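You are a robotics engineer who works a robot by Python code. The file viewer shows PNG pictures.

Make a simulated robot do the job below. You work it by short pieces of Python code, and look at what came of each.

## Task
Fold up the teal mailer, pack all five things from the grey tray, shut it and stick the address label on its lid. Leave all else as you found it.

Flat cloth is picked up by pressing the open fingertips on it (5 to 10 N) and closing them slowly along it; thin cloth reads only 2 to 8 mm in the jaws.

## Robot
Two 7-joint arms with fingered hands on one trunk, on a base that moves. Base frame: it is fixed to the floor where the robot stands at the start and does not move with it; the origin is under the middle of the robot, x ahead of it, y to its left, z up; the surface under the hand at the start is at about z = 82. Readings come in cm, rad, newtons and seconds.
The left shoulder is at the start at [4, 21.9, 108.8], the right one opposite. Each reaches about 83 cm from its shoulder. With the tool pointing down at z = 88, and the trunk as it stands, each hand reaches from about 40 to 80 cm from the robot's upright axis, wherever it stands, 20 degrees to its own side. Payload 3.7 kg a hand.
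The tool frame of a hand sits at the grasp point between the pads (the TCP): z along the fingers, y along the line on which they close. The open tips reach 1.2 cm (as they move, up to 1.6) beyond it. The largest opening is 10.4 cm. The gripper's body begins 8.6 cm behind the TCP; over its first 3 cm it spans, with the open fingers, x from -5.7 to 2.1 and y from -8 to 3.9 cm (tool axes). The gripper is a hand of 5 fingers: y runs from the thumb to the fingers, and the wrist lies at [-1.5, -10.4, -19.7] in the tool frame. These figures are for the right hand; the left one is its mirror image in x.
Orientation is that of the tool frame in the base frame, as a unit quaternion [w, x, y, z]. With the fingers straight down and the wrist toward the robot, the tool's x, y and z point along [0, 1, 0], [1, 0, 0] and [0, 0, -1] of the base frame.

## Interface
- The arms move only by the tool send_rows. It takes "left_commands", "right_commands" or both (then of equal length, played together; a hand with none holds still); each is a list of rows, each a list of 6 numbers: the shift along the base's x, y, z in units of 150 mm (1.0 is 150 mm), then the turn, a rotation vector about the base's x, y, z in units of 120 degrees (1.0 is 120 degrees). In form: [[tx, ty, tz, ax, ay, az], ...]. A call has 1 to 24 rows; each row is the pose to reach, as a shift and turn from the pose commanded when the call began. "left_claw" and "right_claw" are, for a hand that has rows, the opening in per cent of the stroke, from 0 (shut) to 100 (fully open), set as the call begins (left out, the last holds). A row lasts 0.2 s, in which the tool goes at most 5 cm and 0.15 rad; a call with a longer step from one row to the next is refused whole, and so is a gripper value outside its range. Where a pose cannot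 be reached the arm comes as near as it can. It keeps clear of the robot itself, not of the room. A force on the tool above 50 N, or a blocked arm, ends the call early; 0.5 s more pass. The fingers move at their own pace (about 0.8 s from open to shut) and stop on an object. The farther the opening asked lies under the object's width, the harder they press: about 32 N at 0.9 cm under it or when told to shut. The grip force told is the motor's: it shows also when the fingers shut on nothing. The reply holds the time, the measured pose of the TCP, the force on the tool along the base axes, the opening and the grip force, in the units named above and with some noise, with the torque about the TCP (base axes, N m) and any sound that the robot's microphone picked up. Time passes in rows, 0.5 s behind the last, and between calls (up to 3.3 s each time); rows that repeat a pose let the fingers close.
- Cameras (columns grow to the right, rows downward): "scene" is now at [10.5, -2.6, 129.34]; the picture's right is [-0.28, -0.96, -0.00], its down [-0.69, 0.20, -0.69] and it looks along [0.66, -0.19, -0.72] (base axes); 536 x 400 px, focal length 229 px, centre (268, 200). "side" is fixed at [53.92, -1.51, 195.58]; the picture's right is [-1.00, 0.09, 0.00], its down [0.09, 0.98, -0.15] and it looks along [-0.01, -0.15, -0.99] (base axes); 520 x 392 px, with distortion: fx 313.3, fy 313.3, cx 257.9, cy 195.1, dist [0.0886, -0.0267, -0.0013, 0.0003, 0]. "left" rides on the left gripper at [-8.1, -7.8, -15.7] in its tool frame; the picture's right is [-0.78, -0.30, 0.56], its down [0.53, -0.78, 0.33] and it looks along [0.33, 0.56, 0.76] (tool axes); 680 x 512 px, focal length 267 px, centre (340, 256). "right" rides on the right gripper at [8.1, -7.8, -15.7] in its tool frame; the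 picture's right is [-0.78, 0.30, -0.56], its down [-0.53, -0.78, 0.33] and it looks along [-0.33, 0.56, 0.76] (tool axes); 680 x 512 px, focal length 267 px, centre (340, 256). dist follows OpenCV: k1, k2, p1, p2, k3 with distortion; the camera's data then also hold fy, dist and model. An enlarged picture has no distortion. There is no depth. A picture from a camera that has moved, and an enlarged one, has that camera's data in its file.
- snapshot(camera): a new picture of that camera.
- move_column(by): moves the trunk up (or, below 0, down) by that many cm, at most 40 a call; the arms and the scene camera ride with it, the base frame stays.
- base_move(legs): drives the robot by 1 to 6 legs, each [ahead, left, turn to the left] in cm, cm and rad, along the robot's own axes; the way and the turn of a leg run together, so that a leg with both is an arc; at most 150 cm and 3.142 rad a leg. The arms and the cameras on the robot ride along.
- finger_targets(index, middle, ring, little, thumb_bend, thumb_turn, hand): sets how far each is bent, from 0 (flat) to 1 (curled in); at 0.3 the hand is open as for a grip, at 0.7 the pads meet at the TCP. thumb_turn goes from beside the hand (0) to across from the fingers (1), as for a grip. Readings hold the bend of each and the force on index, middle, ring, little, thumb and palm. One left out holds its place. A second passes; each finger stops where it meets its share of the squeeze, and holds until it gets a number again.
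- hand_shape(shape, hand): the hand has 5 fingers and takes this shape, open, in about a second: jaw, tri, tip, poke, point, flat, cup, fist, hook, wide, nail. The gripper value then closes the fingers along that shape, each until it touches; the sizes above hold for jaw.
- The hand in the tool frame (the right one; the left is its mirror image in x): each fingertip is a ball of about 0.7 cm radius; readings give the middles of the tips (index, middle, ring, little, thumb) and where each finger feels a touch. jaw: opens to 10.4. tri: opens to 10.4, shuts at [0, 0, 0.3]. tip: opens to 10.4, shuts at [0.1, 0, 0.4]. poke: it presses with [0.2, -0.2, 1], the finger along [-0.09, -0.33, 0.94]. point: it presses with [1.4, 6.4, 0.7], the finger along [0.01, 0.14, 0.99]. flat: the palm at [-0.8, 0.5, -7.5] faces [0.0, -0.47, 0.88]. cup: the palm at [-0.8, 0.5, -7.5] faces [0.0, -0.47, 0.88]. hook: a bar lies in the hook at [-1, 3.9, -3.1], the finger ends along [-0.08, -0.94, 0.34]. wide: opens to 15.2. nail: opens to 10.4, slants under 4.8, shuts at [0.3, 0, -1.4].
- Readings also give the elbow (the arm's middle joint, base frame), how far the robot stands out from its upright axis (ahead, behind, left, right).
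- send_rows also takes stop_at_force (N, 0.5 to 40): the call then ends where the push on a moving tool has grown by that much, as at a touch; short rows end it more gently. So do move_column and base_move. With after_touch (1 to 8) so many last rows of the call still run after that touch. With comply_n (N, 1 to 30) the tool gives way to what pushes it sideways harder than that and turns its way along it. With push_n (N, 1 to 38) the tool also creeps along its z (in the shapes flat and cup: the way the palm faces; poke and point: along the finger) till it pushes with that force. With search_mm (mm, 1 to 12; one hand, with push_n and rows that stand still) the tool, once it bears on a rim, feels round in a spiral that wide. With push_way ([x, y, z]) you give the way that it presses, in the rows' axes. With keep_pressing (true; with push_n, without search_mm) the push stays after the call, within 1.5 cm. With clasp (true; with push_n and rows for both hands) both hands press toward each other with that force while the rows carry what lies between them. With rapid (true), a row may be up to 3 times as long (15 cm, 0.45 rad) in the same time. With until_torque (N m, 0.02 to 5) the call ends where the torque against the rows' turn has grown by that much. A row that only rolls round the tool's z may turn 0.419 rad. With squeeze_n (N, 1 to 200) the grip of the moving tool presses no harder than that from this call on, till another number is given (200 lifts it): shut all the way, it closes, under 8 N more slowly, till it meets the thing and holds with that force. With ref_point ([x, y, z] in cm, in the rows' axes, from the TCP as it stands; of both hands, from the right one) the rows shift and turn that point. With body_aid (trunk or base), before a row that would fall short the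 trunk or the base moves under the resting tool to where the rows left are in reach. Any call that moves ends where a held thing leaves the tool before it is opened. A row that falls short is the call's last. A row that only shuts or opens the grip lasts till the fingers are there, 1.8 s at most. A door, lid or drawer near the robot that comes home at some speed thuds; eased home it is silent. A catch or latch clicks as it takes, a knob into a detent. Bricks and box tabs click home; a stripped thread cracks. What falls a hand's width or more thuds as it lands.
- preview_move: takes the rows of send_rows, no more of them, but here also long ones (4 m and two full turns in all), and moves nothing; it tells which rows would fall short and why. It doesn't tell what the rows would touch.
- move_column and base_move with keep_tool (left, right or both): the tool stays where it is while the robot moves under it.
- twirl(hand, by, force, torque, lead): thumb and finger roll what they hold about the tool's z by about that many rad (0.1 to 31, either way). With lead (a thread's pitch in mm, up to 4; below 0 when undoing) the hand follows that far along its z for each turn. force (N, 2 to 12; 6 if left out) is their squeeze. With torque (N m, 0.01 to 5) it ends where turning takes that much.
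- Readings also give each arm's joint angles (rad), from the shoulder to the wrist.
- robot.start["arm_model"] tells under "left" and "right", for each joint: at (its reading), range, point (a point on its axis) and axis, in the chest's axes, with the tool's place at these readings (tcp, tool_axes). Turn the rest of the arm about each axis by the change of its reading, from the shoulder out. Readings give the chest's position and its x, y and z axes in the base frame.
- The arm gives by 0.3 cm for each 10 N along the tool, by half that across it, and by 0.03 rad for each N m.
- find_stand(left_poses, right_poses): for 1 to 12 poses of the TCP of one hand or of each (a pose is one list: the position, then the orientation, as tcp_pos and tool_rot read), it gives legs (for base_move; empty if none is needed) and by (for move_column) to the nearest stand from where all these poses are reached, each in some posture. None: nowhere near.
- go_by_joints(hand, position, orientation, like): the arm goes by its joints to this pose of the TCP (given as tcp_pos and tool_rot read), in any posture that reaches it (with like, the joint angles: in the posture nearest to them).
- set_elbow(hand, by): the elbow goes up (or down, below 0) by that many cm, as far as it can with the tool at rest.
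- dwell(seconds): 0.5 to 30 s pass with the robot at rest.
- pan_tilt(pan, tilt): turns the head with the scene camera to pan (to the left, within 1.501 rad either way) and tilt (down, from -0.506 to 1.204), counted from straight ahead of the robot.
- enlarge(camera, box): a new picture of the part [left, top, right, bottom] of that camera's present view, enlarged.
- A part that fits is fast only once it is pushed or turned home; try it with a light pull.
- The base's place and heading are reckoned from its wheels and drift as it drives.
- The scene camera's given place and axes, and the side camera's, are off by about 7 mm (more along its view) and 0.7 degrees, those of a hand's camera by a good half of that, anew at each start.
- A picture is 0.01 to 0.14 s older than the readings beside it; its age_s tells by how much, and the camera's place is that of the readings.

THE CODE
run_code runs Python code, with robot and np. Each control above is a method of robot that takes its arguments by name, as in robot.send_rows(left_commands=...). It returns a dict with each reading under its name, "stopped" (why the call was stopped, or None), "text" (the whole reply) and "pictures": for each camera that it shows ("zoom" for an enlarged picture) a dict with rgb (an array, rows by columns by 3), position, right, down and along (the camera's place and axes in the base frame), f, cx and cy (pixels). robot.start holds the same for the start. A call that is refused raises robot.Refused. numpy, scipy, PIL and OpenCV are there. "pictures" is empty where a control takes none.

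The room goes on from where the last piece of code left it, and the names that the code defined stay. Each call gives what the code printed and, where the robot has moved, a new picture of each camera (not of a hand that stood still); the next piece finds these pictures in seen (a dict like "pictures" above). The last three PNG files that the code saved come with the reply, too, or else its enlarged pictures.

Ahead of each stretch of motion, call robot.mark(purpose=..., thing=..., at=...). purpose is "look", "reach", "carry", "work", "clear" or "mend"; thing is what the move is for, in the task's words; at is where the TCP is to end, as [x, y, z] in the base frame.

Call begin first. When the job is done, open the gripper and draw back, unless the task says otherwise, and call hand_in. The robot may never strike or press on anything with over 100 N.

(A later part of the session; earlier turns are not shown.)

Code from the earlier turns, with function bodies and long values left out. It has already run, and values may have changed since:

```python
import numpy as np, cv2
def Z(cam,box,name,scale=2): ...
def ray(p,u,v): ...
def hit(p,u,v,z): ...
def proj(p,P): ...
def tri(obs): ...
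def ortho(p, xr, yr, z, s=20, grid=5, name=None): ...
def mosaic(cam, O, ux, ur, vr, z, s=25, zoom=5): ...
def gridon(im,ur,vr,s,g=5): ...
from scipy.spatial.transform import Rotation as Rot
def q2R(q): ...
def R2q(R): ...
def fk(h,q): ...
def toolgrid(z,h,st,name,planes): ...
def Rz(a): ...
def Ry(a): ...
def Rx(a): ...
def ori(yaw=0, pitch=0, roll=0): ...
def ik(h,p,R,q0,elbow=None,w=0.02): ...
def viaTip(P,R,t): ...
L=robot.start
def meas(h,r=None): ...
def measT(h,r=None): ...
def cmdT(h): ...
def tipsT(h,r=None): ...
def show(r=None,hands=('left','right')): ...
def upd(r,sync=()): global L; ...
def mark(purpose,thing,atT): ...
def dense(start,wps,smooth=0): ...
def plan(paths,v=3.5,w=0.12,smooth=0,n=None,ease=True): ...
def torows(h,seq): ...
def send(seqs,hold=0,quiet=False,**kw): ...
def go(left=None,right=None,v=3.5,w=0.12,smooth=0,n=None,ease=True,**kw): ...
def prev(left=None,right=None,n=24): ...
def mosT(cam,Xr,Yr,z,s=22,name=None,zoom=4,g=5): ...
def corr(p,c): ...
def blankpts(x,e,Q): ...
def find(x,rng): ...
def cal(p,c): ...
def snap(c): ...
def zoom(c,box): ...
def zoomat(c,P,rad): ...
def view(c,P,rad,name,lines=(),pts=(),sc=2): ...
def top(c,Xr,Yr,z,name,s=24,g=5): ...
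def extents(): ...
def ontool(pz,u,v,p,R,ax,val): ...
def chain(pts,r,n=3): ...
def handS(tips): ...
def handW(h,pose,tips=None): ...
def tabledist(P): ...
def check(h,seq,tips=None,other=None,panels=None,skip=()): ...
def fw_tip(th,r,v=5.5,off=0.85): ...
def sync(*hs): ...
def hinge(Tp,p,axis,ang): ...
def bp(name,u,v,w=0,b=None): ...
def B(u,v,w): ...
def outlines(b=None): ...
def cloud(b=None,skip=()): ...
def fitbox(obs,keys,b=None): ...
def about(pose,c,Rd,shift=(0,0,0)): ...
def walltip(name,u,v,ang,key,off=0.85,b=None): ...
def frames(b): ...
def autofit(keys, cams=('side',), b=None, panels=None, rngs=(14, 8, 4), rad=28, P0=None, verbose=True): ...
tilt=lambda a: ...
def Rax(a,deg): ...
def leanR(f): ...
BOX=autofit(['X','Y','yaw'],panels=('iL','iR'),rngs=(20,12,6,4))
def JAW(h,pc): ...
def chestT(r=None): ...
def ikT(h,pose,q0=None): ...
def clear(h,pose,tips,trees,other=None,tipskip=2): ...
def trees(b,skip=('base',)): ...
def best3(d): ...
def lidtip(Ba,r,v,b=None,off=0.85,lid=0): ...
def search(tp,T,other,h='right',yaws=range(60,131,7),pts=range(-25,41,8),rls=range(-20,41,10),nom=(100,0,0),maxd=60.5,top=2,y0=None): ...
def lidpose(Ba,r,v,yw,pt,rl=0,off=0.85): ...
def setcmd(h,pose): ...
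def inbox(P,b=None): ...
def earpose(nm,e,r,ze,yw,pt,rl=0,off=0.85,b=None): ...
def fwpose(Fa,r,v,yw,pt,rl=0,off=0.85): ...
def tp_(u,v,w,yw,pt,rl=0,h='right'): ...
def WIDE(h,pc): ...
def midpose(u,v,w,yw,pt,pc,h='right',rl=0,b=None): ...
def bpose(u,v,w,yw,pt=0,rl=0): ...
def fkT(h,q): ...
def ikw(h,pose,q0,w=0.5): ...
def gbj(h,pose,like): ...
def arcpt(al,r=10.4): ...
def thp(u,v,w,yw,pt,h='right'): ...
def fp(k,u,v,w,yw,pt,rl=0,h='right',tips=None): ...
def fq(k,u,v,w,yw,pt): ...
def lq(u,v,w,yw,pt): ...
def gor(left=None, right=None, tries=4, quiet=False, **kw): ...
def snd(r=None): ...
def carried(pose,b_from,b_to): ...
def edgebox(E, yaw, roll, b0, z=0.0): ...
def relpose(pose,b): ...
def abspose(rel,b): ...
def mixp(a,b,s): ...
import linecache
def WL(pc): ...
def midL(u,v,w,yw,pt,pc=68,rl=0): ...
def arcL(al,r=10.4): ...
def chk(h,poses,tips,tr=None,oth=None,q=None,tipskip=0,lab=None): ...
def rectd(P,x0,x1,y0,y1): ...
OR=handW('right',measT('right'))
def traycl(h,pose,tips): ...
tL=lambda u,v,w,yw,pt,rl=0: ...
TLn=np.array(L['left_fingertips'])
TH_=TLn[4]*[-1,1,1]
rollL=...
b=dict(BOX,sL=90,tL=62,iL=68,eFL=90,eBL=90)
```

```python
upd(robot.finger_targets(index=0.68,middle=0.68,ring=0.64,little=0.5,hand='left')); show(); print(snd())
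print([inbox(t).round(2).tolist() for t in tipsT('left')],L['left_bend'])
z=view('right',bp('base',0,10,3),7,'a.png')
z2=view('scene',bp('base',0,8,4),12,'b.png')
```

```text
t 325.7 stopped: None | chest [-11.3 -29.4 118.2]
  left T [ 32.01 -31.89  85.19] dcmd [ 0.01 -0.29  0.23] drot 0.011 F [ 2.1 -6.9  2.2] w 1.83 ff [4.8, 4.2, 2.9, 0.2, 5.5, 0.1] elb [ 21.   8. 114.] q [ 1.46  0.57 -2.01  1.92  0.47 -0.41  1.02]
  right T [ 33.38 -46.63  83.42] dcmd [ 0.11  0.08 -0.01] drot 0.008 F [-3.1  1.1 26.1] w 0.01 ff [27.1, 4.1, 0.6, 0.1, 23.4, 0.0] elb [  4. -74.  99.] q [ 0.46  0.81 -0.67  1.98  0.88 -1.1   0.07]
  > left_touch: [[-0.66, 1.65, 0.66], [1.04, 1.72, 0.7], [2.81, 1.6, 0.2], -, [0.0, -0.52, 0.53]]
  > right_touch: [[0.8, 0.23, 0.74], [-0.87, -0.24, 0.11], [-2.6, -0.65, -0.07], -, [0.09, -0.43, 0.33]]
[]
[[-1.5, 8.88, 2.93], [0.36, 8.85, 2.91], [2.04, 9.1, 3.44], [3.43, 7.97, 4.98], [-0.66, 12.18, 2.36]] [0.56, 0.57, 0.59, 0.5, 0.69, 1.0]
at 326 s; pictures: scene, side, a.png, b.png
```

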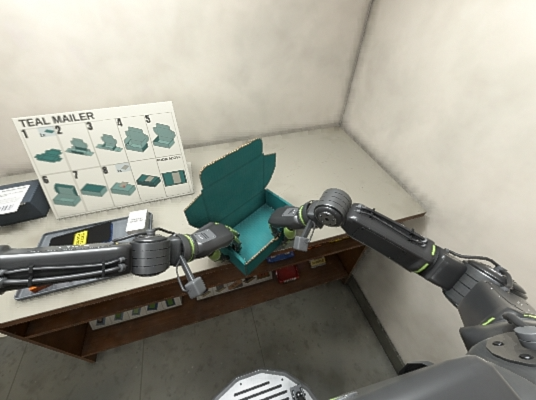

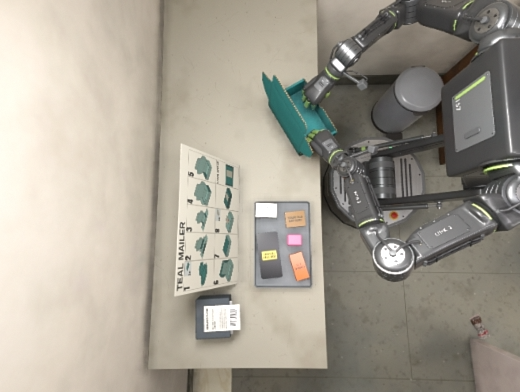

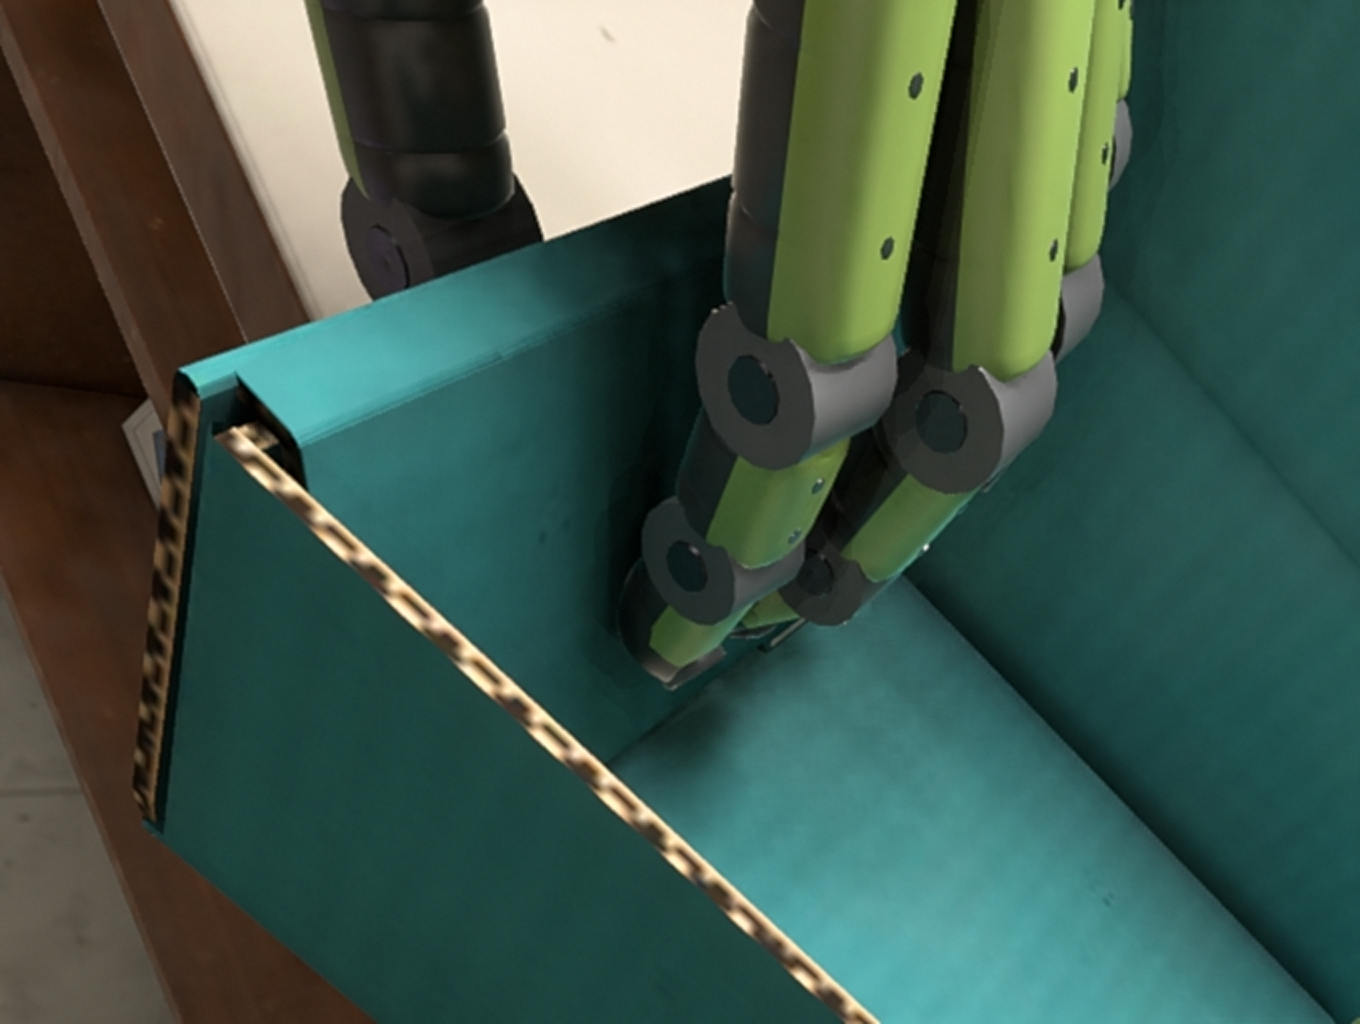

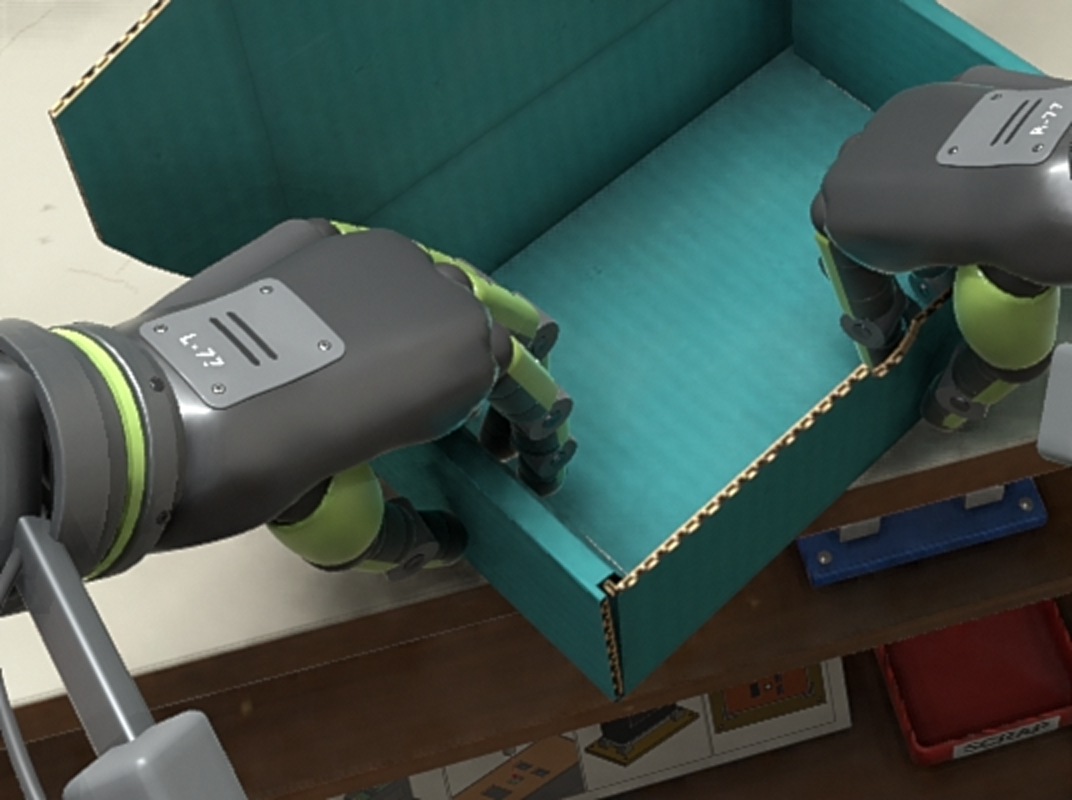

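```python
r=send({'left':[cmdT('left')]},squeeze_n=32,quiet=True); print(snd(),r['stopped'],L['left_finger forces'])
upd(robot.finger_targets(index=0.74,middle=0.74,ring=0.68,thumb_bend=0.76,hand='left')); show(); print(snd())
print([inbox(t).round(2).tolist() for t in tipsT('left')],L['left_bend'])
z=view('right',bp('base',0,10,3),7,'a.png')
z2=view('scene',bp('base',0,8,4),12,'b.png')
```

```text
[] None [7.0, 5.9, 6.3, 0.0, 14.4, 0.0]
t 327.3 stopped: None | chest [-11.3 -29.3 118.2]
  left T [ 32.   -31.78  85.23] dcmd [-0.   -0.18  0.27] drot 0.017 F [ 1.2 -5.2  3.3] w 1.72 ff [6.8, 8.6, 9.2, 0.0, 18.5, 0.1] elb [ 20.   8. 114.] q [ 1.46  0.57 -2.01  1.92  0.47 -0.41  1.02]
  right T [ 33.38 -46.62  83.43] dcmd [0.11 0.09 0.  ] drot 0.008 F [-2.1  0.2 24.4] w 0.01 ff [26.9, 4.0, 0.6, 0.0, 23.3, 0.0] elb [  4. -74.  99.] q [ 0.46  0.81 -0.67  1.98  0.88 -1.1   0.07]
  > left_touch: [[-0.72, 1.71, 0.72], [1.19, 1.67, 0.78], [2.78, 1.6, 0.34], -, [0.18, -0.48, 0.42]]
  > right_touch: [[0.84, 0.2, 0.68], [-0.97, -0.33, 0.13], [-2.71, -0.6, -0.11], -, [0.16, -0.32, 0.3]]
[]
[[-1.53, 9.01, 2.92], [0.49, 8.98, 2.82], [2.03, 9.14, 3.28], [3.45, 8.06, 5.04], [-0.46, 12.03, 2.46]] [0.56, 0.57, 0.59, 0.5, 0.7, 1.0]
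at 327 s; pictures: scene, side, a.png, b.png
```

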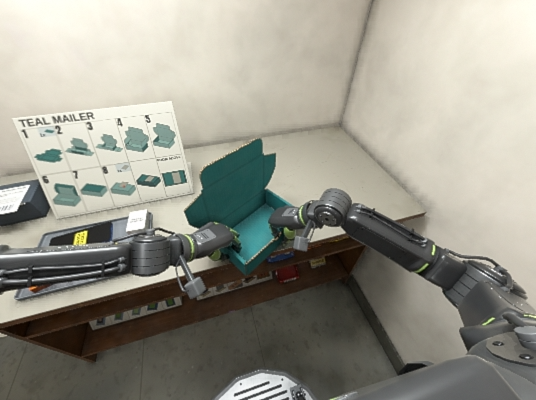

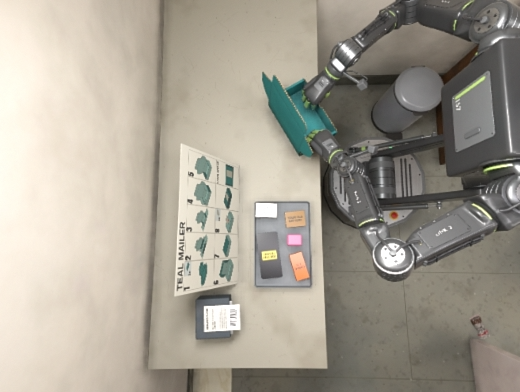

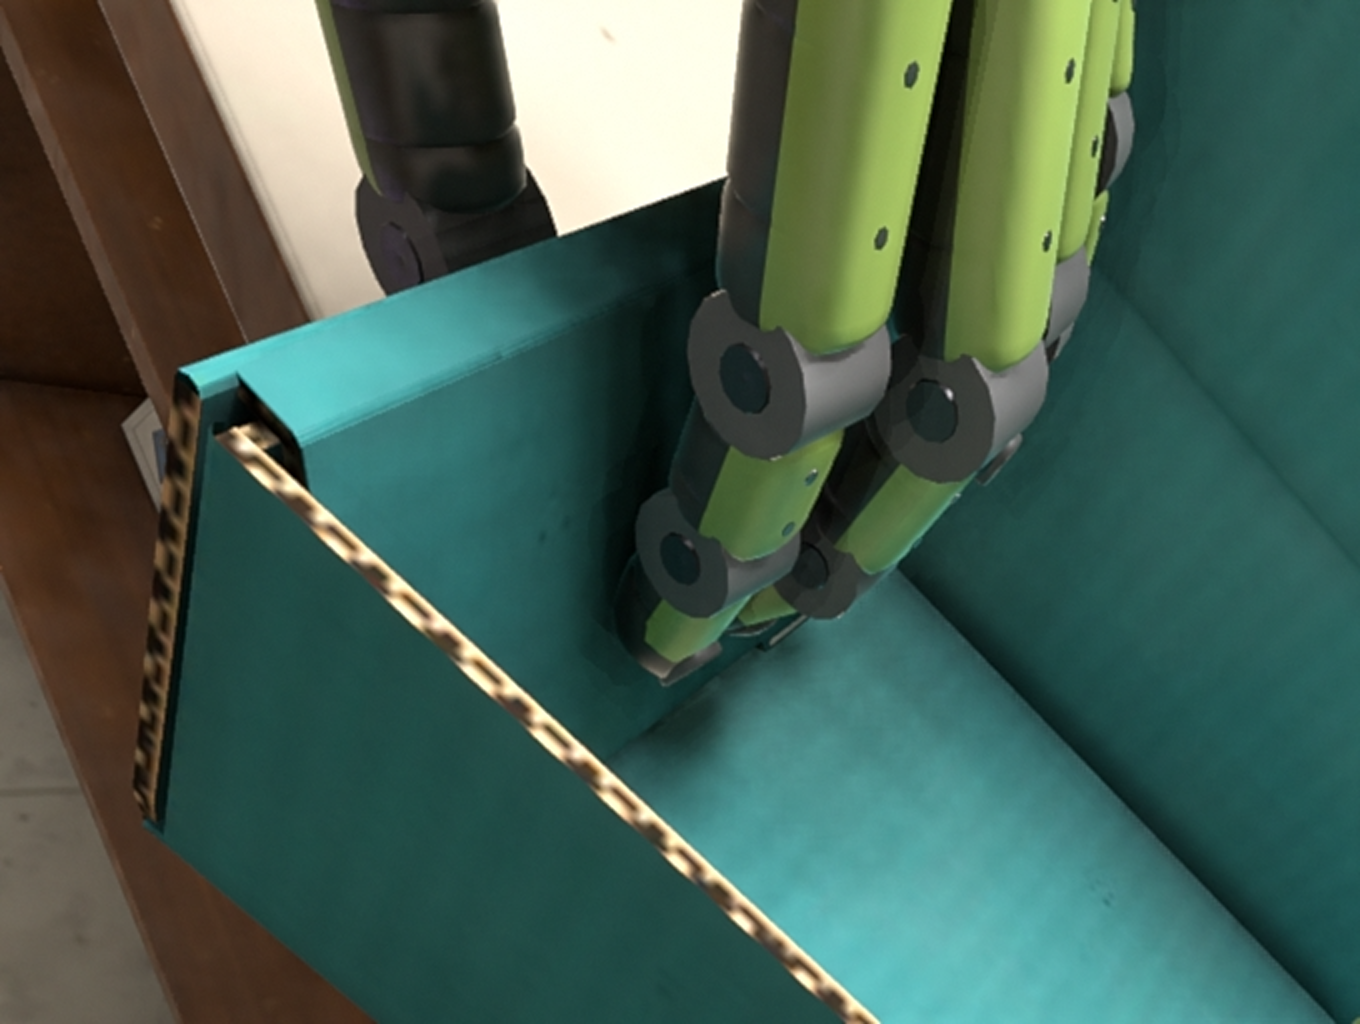

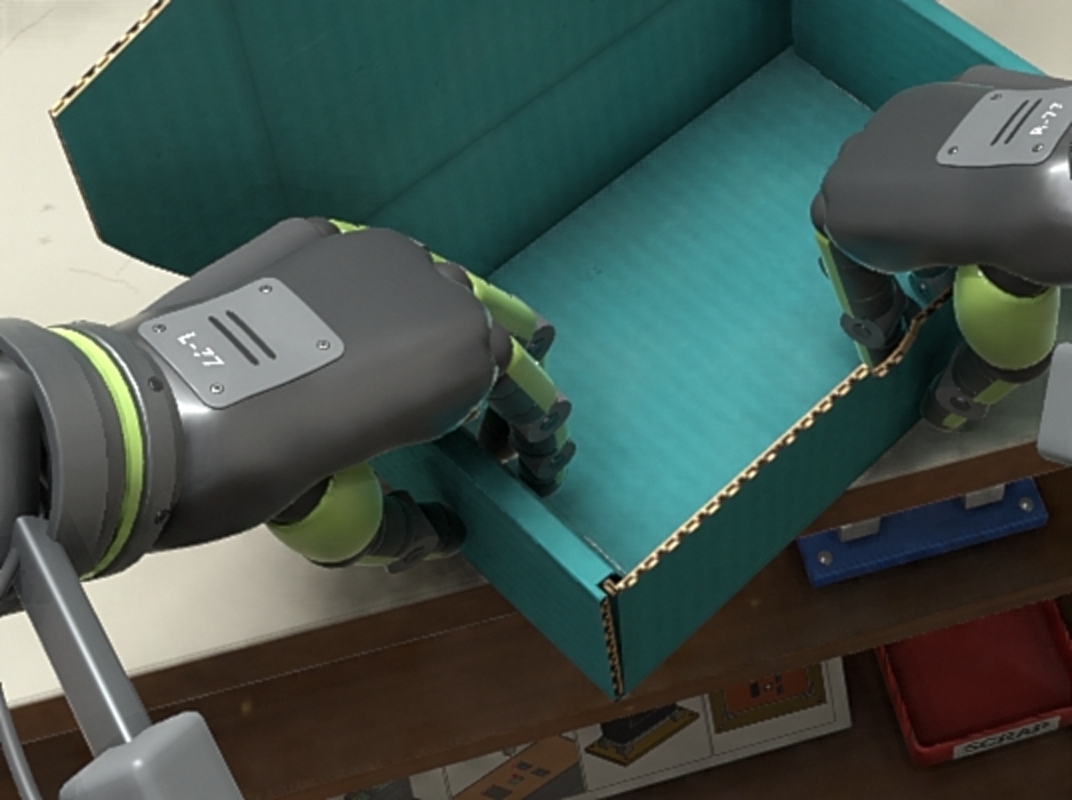

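```python
def turnabout(pose,P,axis,deg):
    Rm=Rot.from_rotvec(np.array(axis,float)/np.linalg.norm(axis)*np.radians(deg)).as_matrix(); return (P+Rm@(pose[0]-P),Rm@pose[1])
uu=Rz(BOX['yaw'])[:,0]; p0=cmdT('left'); Pth=p0[0]+p0[1]@np.array(L['left_fingertips'][4])
t1=turnabout(p0,Pth,uu,-4); print(inbox(p0[0]+p0[1]@L['left_fingertips'][1]).round(2),inbox(t1[0]+t1[1]@L['left_fingertips'][1]).round(2))
assert inbox(t1[0]+t1[1]@L['left_fingertips'][1])[2]>inbox(p0[0]+p0[1]@L['left_fingertips'][1])[2]
r=go(left=[t1],n=4,ease=False,hold=1); print(snd())
print([inbox(t).round(2).tolist() for t in tipsT('left')],L['left_bend'])
z=view('right',bp('base',0,10,3),7,'a.png')
z2=view('scene',bp('base',0,8,4),12,'b.png')
```

```text
[0.61 9.16 2.52] [0.61 9.19 2.73]
t 328.5 stopped: None | chest [-11.3 -29.3 118.2]
  left T [ 31.88 -31.78  85.16] dcmd [-0.1  -0.22  0.15] drot 0.016 F [ 1.7 -6.   0. ] w 1.68 ff [7.2, 7.9, 9.0, 0.1, 18.5, 0.0] elb [ 19.   9. 112.] q [ 1.38  0.62 -1.94  1.94  0.37 -0.39  1.03]
  right T [ 33.4  -46.59  83.42] dcmd [ 0.13  0.11 -0.01] drot 0.008 F [-2.5  0.4 23.8] w 0.01 ff [27.0, 4.2, 0.5, 0.0, 23.2, 0.0] elb [  4. -74.  99.] q [ 0.46  0.81 -0.67  1.98  0.88 -1.1   0.07]
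  > left_touch: [[-0.68, 1.64, 0.7], [1.25, 1.74, 0.73], [2.81, 1.54, 0.32], -, [0.28, -0.44, 0.5]]
  > right_touch: [[0.82, 0.19, 0.7], [-0.87, -0.32, 0.08], [-2.77, -0.62, -0.03], -, [0.08, -0.4, 0.27]]
  > left joints allow a turn about the tool's z of: [3.491, -2.618]
[]
[[-1.64, 9.07, 2.99], [0.38, 9.03, 2.89], [1.95, 9.19, 3.29], [3.34, 8.24, 5.15], [-0.68, 12.02, 2.38]] [0.56, 0.56, 0.59, 0.5, 0.7, 1.0]
at 328 s; pictures: scene, left, side, a.png, b.png
```

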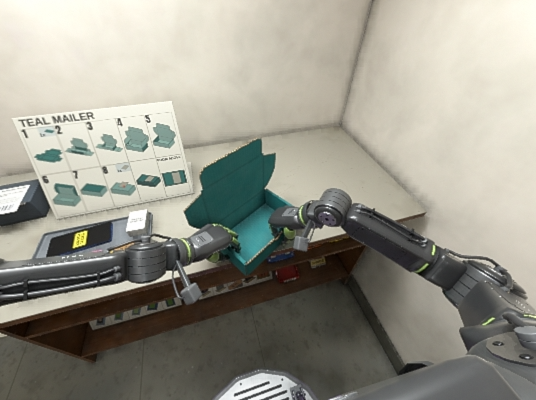

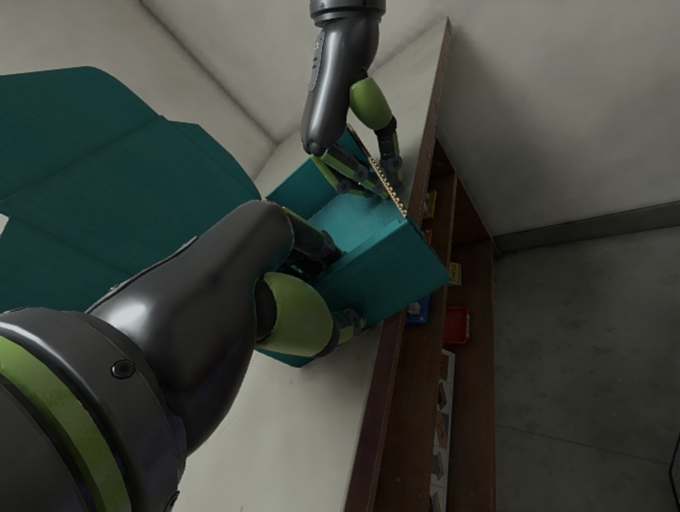

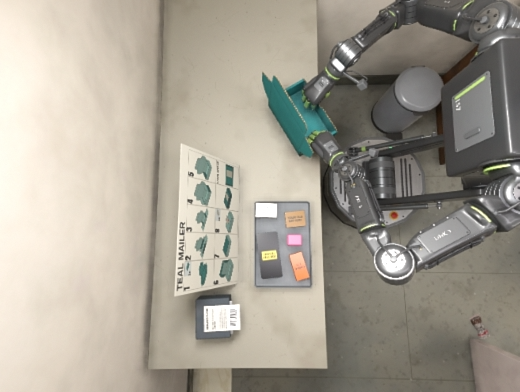

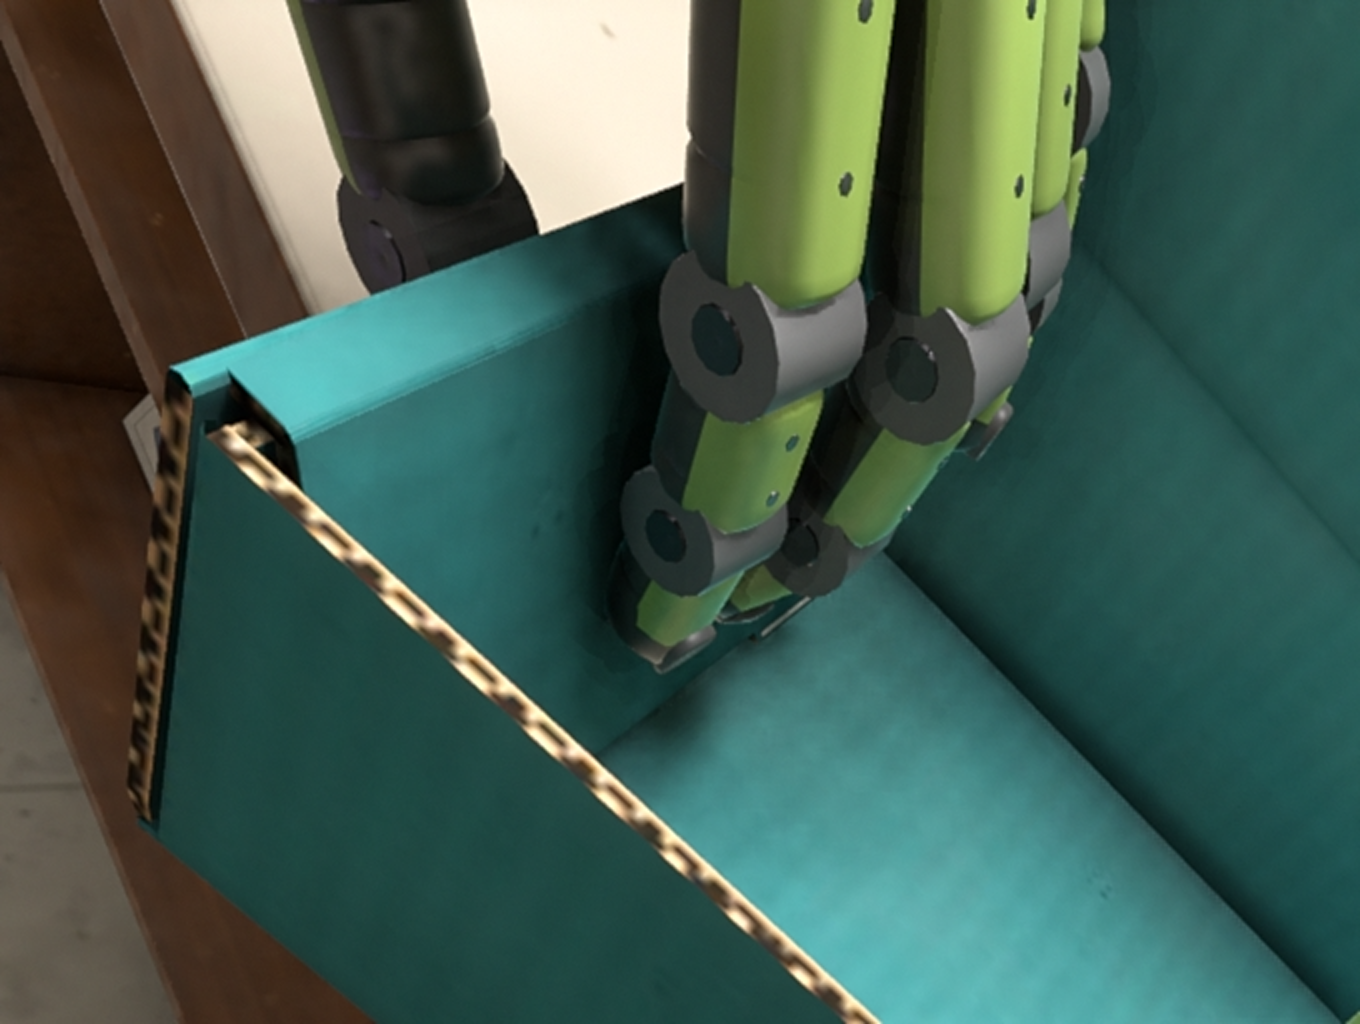

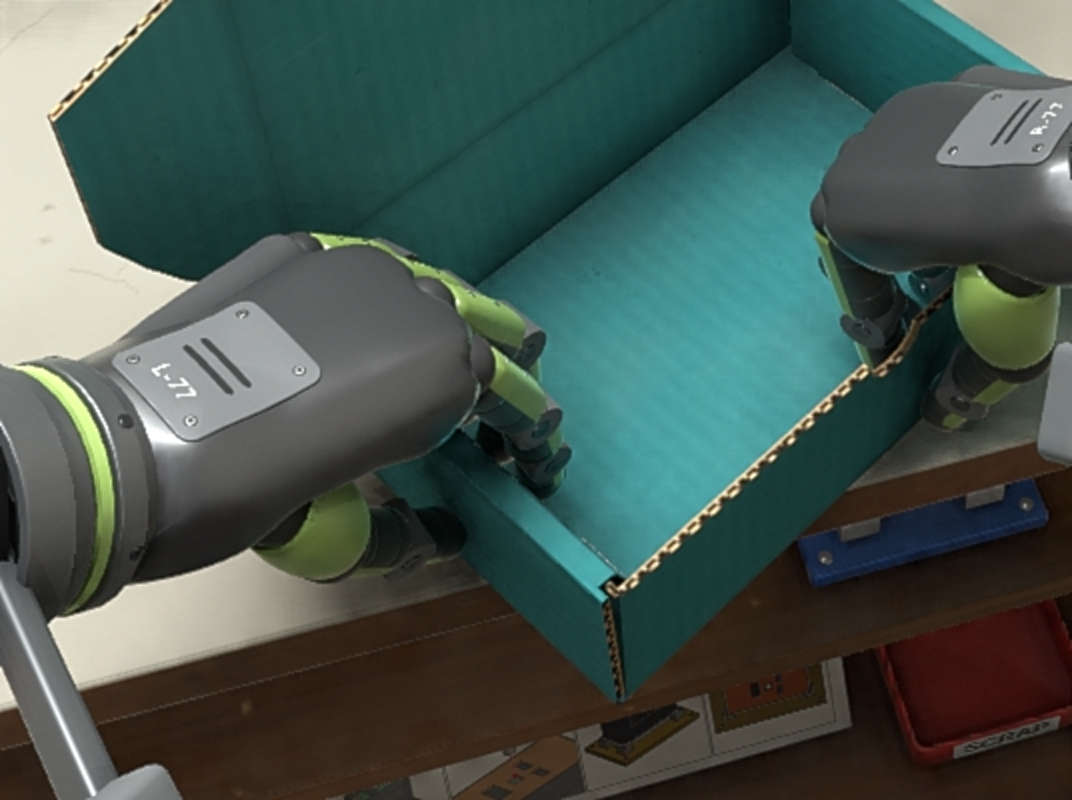

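```python
z=view('right',bp('base',-6.6,11,6.2),1.6,'a.png')
z2=view('right',bp('base',3,9.5,0.3),2.2,'b.png')
z3=view('left',bp('base',-6.6,11,6.2),2.0,'c.png')
```

```text
at 328 s; pictures: a.png, b.png, c.png
```

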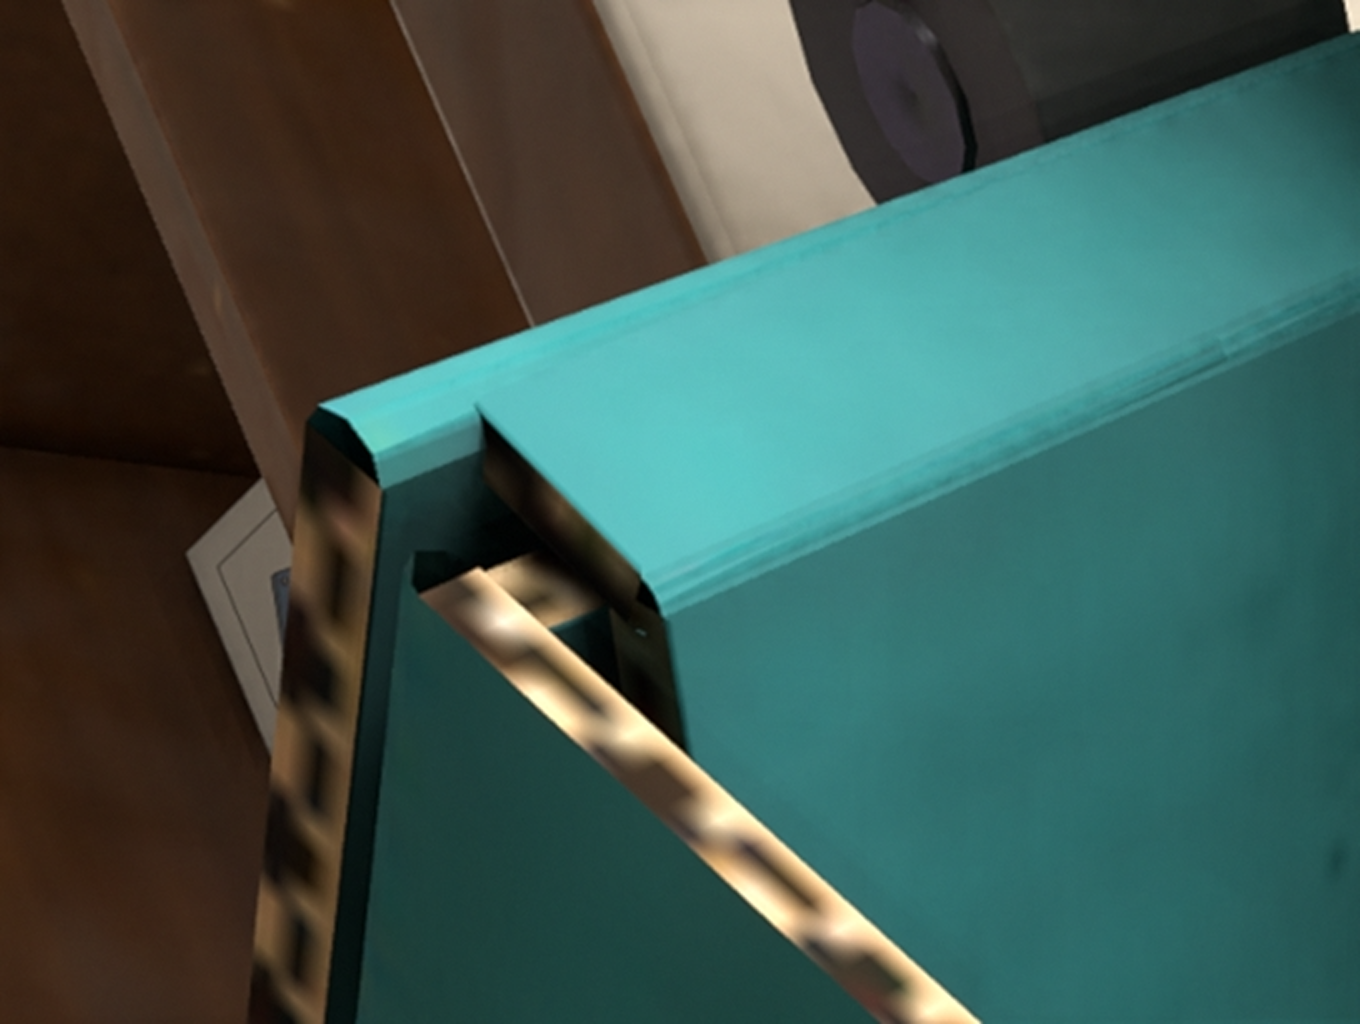

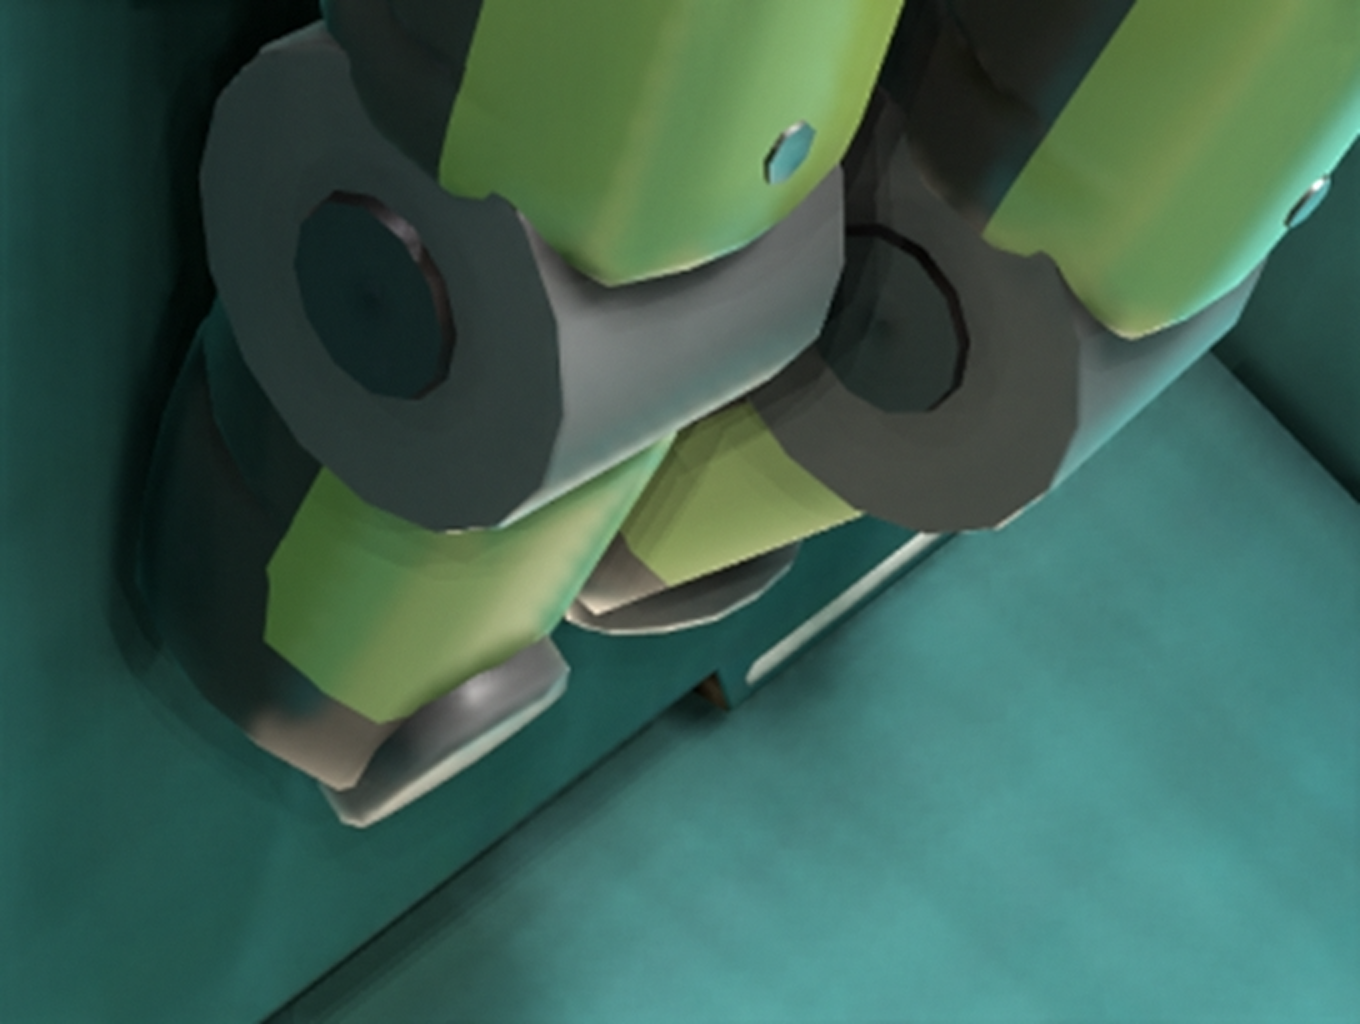

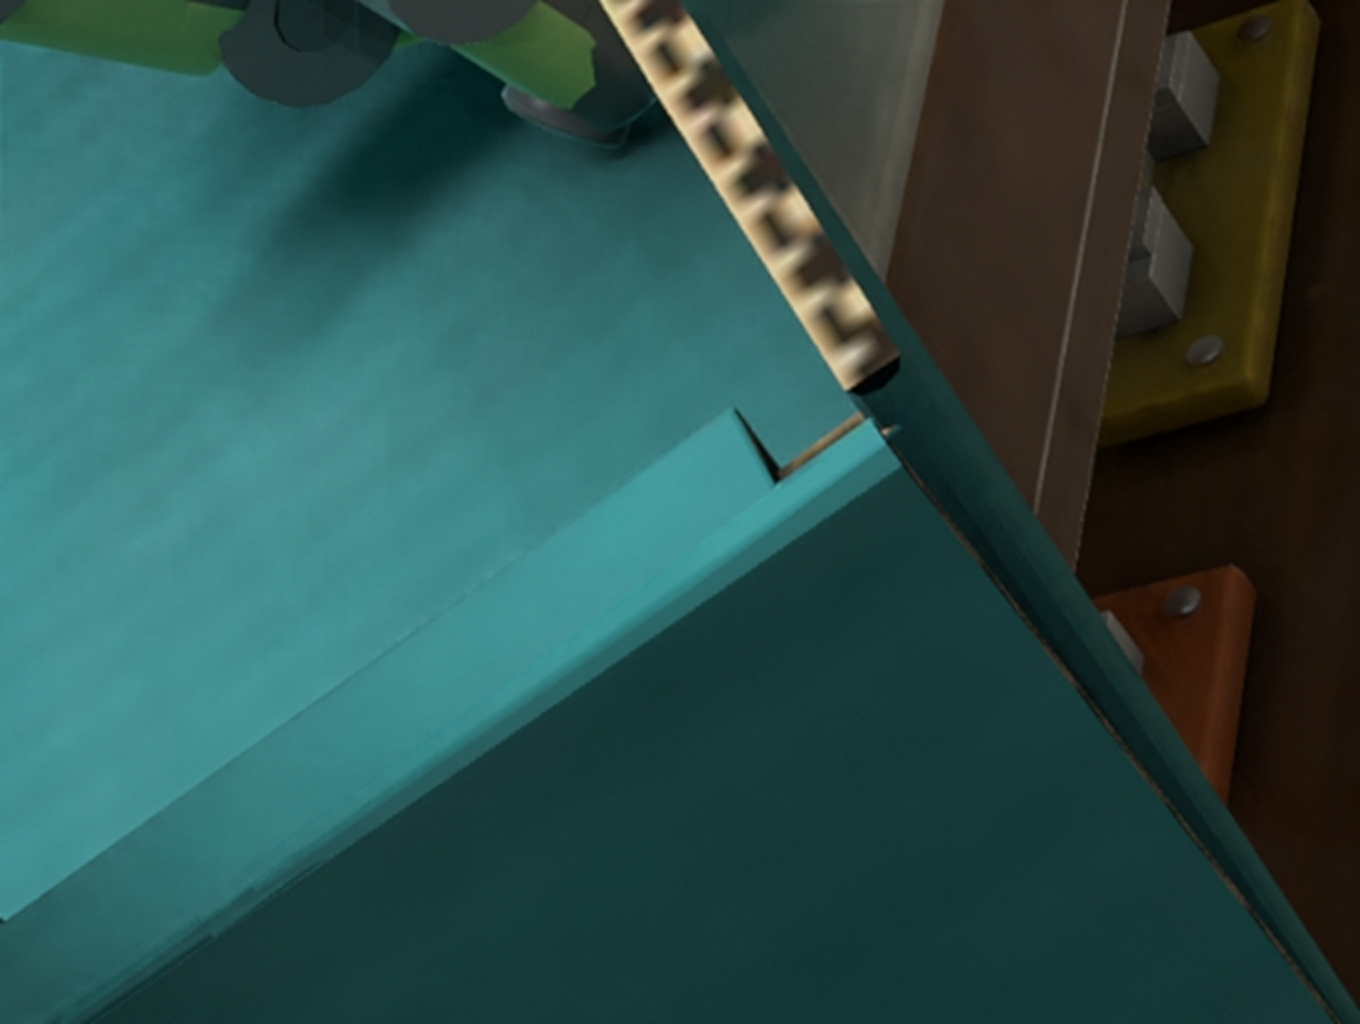

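```python
TLn=np.array(L['left_fingertips']); TH_=TLn[4]*[-1,1,1]
tg=thp(-0.7,12.2,1.85,-90,-3,'left'); print([inbox(tg[0]+tg[1]@t).round(2).tolist() for t in TLn])
print(best3(clear('left',tg,TLn,trees(dict(BOX,sL=90,tL=90,iL=77),('iL','tL','sL','eFL','eBL')),OR,tipskip=0)),np.round(ikT('left',tg)[1:4:2],2))
mark('mend','teal mailer: left inner wall',tg[0])
r=go(left=[tg],v=1.0,w=0.08,squeeze_n=6); print(snd())
print([inbox(t).round(2).tolist() for t in tipsT('left')],L['left_bend'])
z=view('right',bp('base',0,10,3),7,'a.png')
```

```text
[[-1.61, 9.21, 1.37], [0.41, 9.25, 1.25], [1.98, 9.27, 1.69], [3.4, 7.74, 3.08], [-0.7, 12.2, 1.85]]
base 0.5, table 0.6, lid 2.8 [0.   0.72]
t 330.1 stopped: None | chest [-11.2 -29.3 118.1]
  left T [ 32.2  -32.06  85.18] dcmd [ 0.33 -0.3   0.82] drot 0.026 F [ 0.7 -3.3 14.2] w 1.9 ff [6.1, 8.2, 7.0, 0.0, 13.6, 0.0] elb [ 24.   0. 123.] q [ 1.76  0.3  -2.24  1.82  1.03 -0.42  0.86]
  right T [ 33.39 -46.6   83.43] dcmd [0.12 0.11 0.  ] drot 0.010 F [-0.8  0.9 23.4] w 0.01 ff [27.8, 4.2, 0.6, 0.1, 22.6, 0.0] elb [  4. -74.  99.] q [ 0.46  0.81 -0.67  1.98  0.88 -1.1   0.07]
  > left_touch: [[-0.84, 1.74, 0.72], [1.23, 1.76, 0.93], [2.72, 1.46, 0.35], -, [0.17, -0.53, 0.36]]
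  > right_touch: [[0.84, 0.21, 0.71], [-0.89, -0.34, 0.05], [-2.72, -0.62, -0.07], -, [0.17, -0.38, 0.3]]
  > left joints allow a turn about the tool's z of: [0.0, -2.793]
[]
[[-1.53, 8.84, 2.26], [0.45, 8.87, 2.21], [2.13, 9.05, 2.76], [3.51, 7.32, 4.03], [-0.45, 12.05, 2.57]] [0.56, 0.57, 0.61, 0.5, 0.7, 1.0]
at 330 s; pictures: scene, left, side, a.png
```

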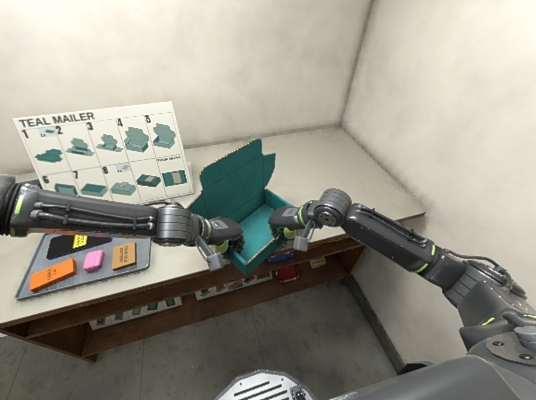

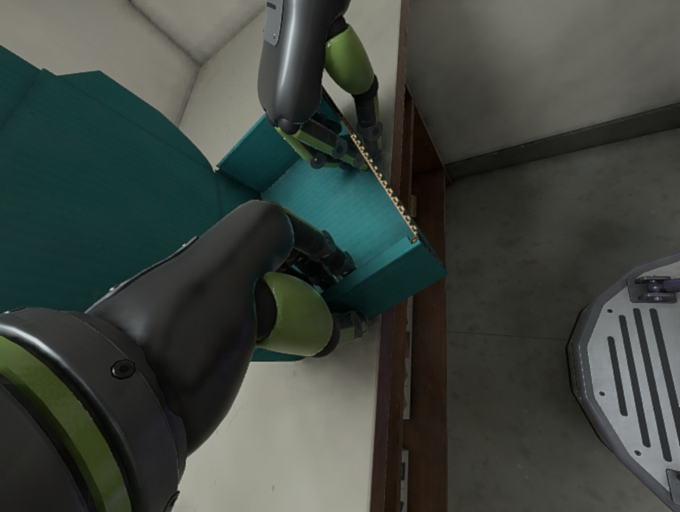

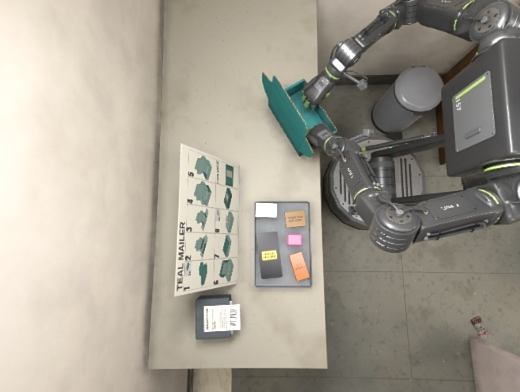

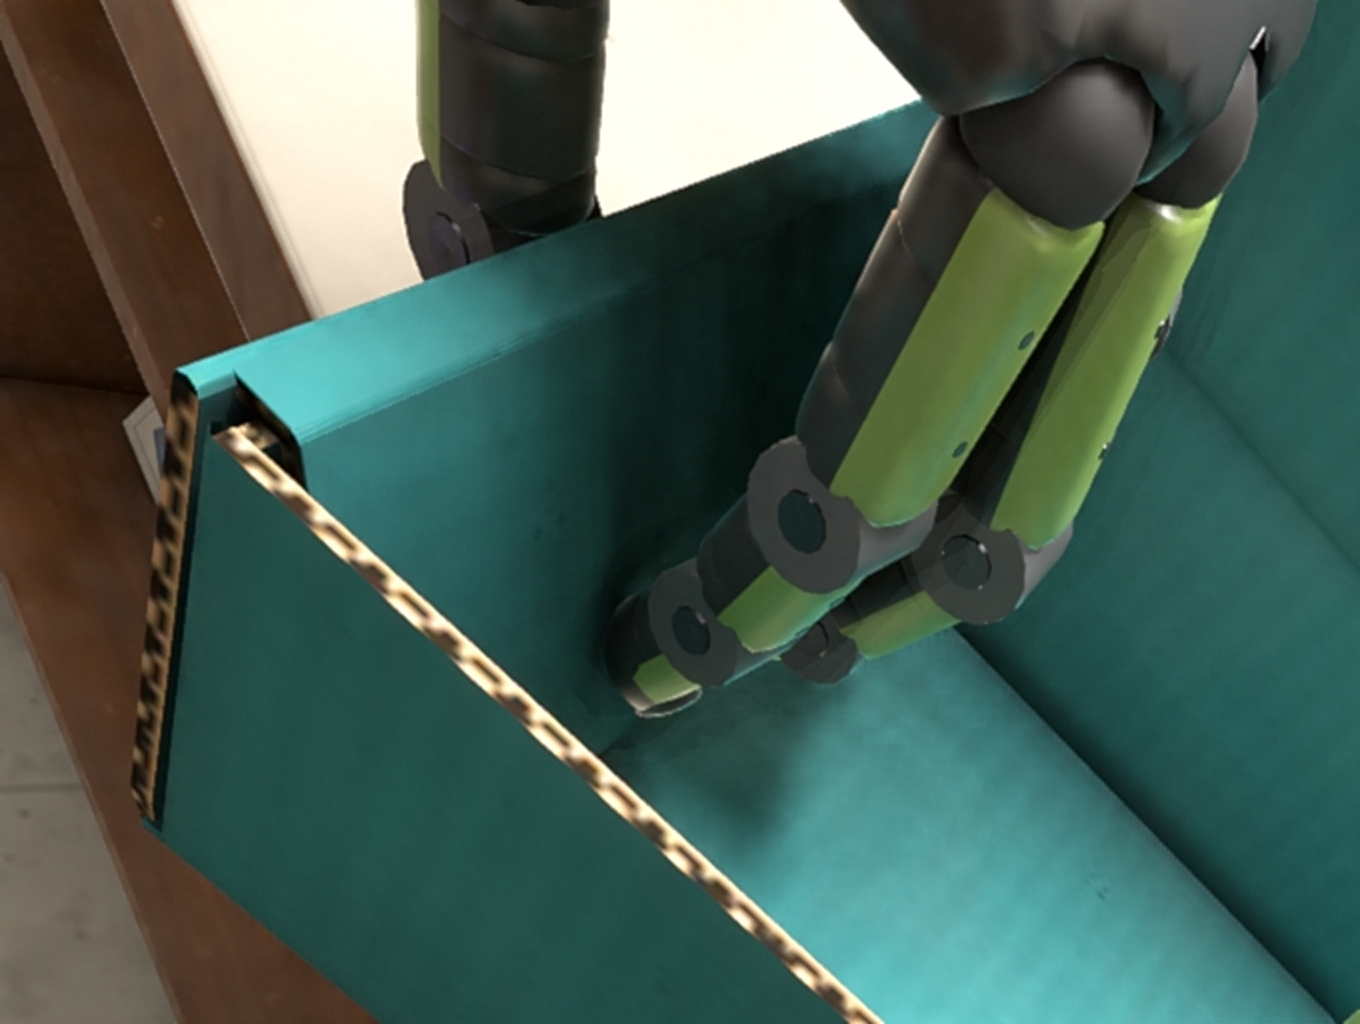

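```python
print([j['range'] for j in robot.start['arm_model']['left']['joints']] if 'joints' in robot.start['arm_model']['left'] else robot.start['arm_model']['left'].keys())
upd(robot.finger_targets(index=0.525,middle=0.53,ring=0.53,thumb_bend=0.70,hand='left')); show(hands=('left',)); print(snd())
print([inbox(t).round(2).tolist() for t in tipsT('left')],L['left_bend'])
z=view('right',bp('base',0,10,3),7,'a.png')
```

```text
dict_keys(['at', 'range', 'point', 'axis', 'slides', 'tcp', 'tool_axes'])
t 331.3 stopped: None | chest [-11.2 -29.4 118.1]
  left T [ 31.99 -31.68  84.61] dcmd [0.13 0.08 0.25] drot 0.009 F [ 1.7 -3.2  2.7] w 2.45 ff [1.6, 2.6, 0.0, 0.1, 0.7, 0.0] elb [ 24.   0. 123.] q [ 1.76  0.3  -2.26  1.81  1.04 -0.42  0.85]
  > left_touch: [[-0.82, 2.28, 0.87], [1.24, 2.25, 1.08], -, -, [0.28, -0.21, 0.32]]
  > right_touch: [[0.89, 0.21, 0.74], [-0.92, -0.33, 0.1], [-2.67, -0.62, -0.06], -, [0.02, -0.38, 0.32]]
[]
[[-1.46, 8.46, 1.56], [0.51, 8.69, 1.49], [2.04, 8.57, 2.07], [3.54, 7.74, 3.38], [-0.41, 12.47, 2.23]] [0.51, 0.52, 0.53, 0.5, 0.7, 1.0]
at 331 s; pictures: scene, left, side, a.png
```

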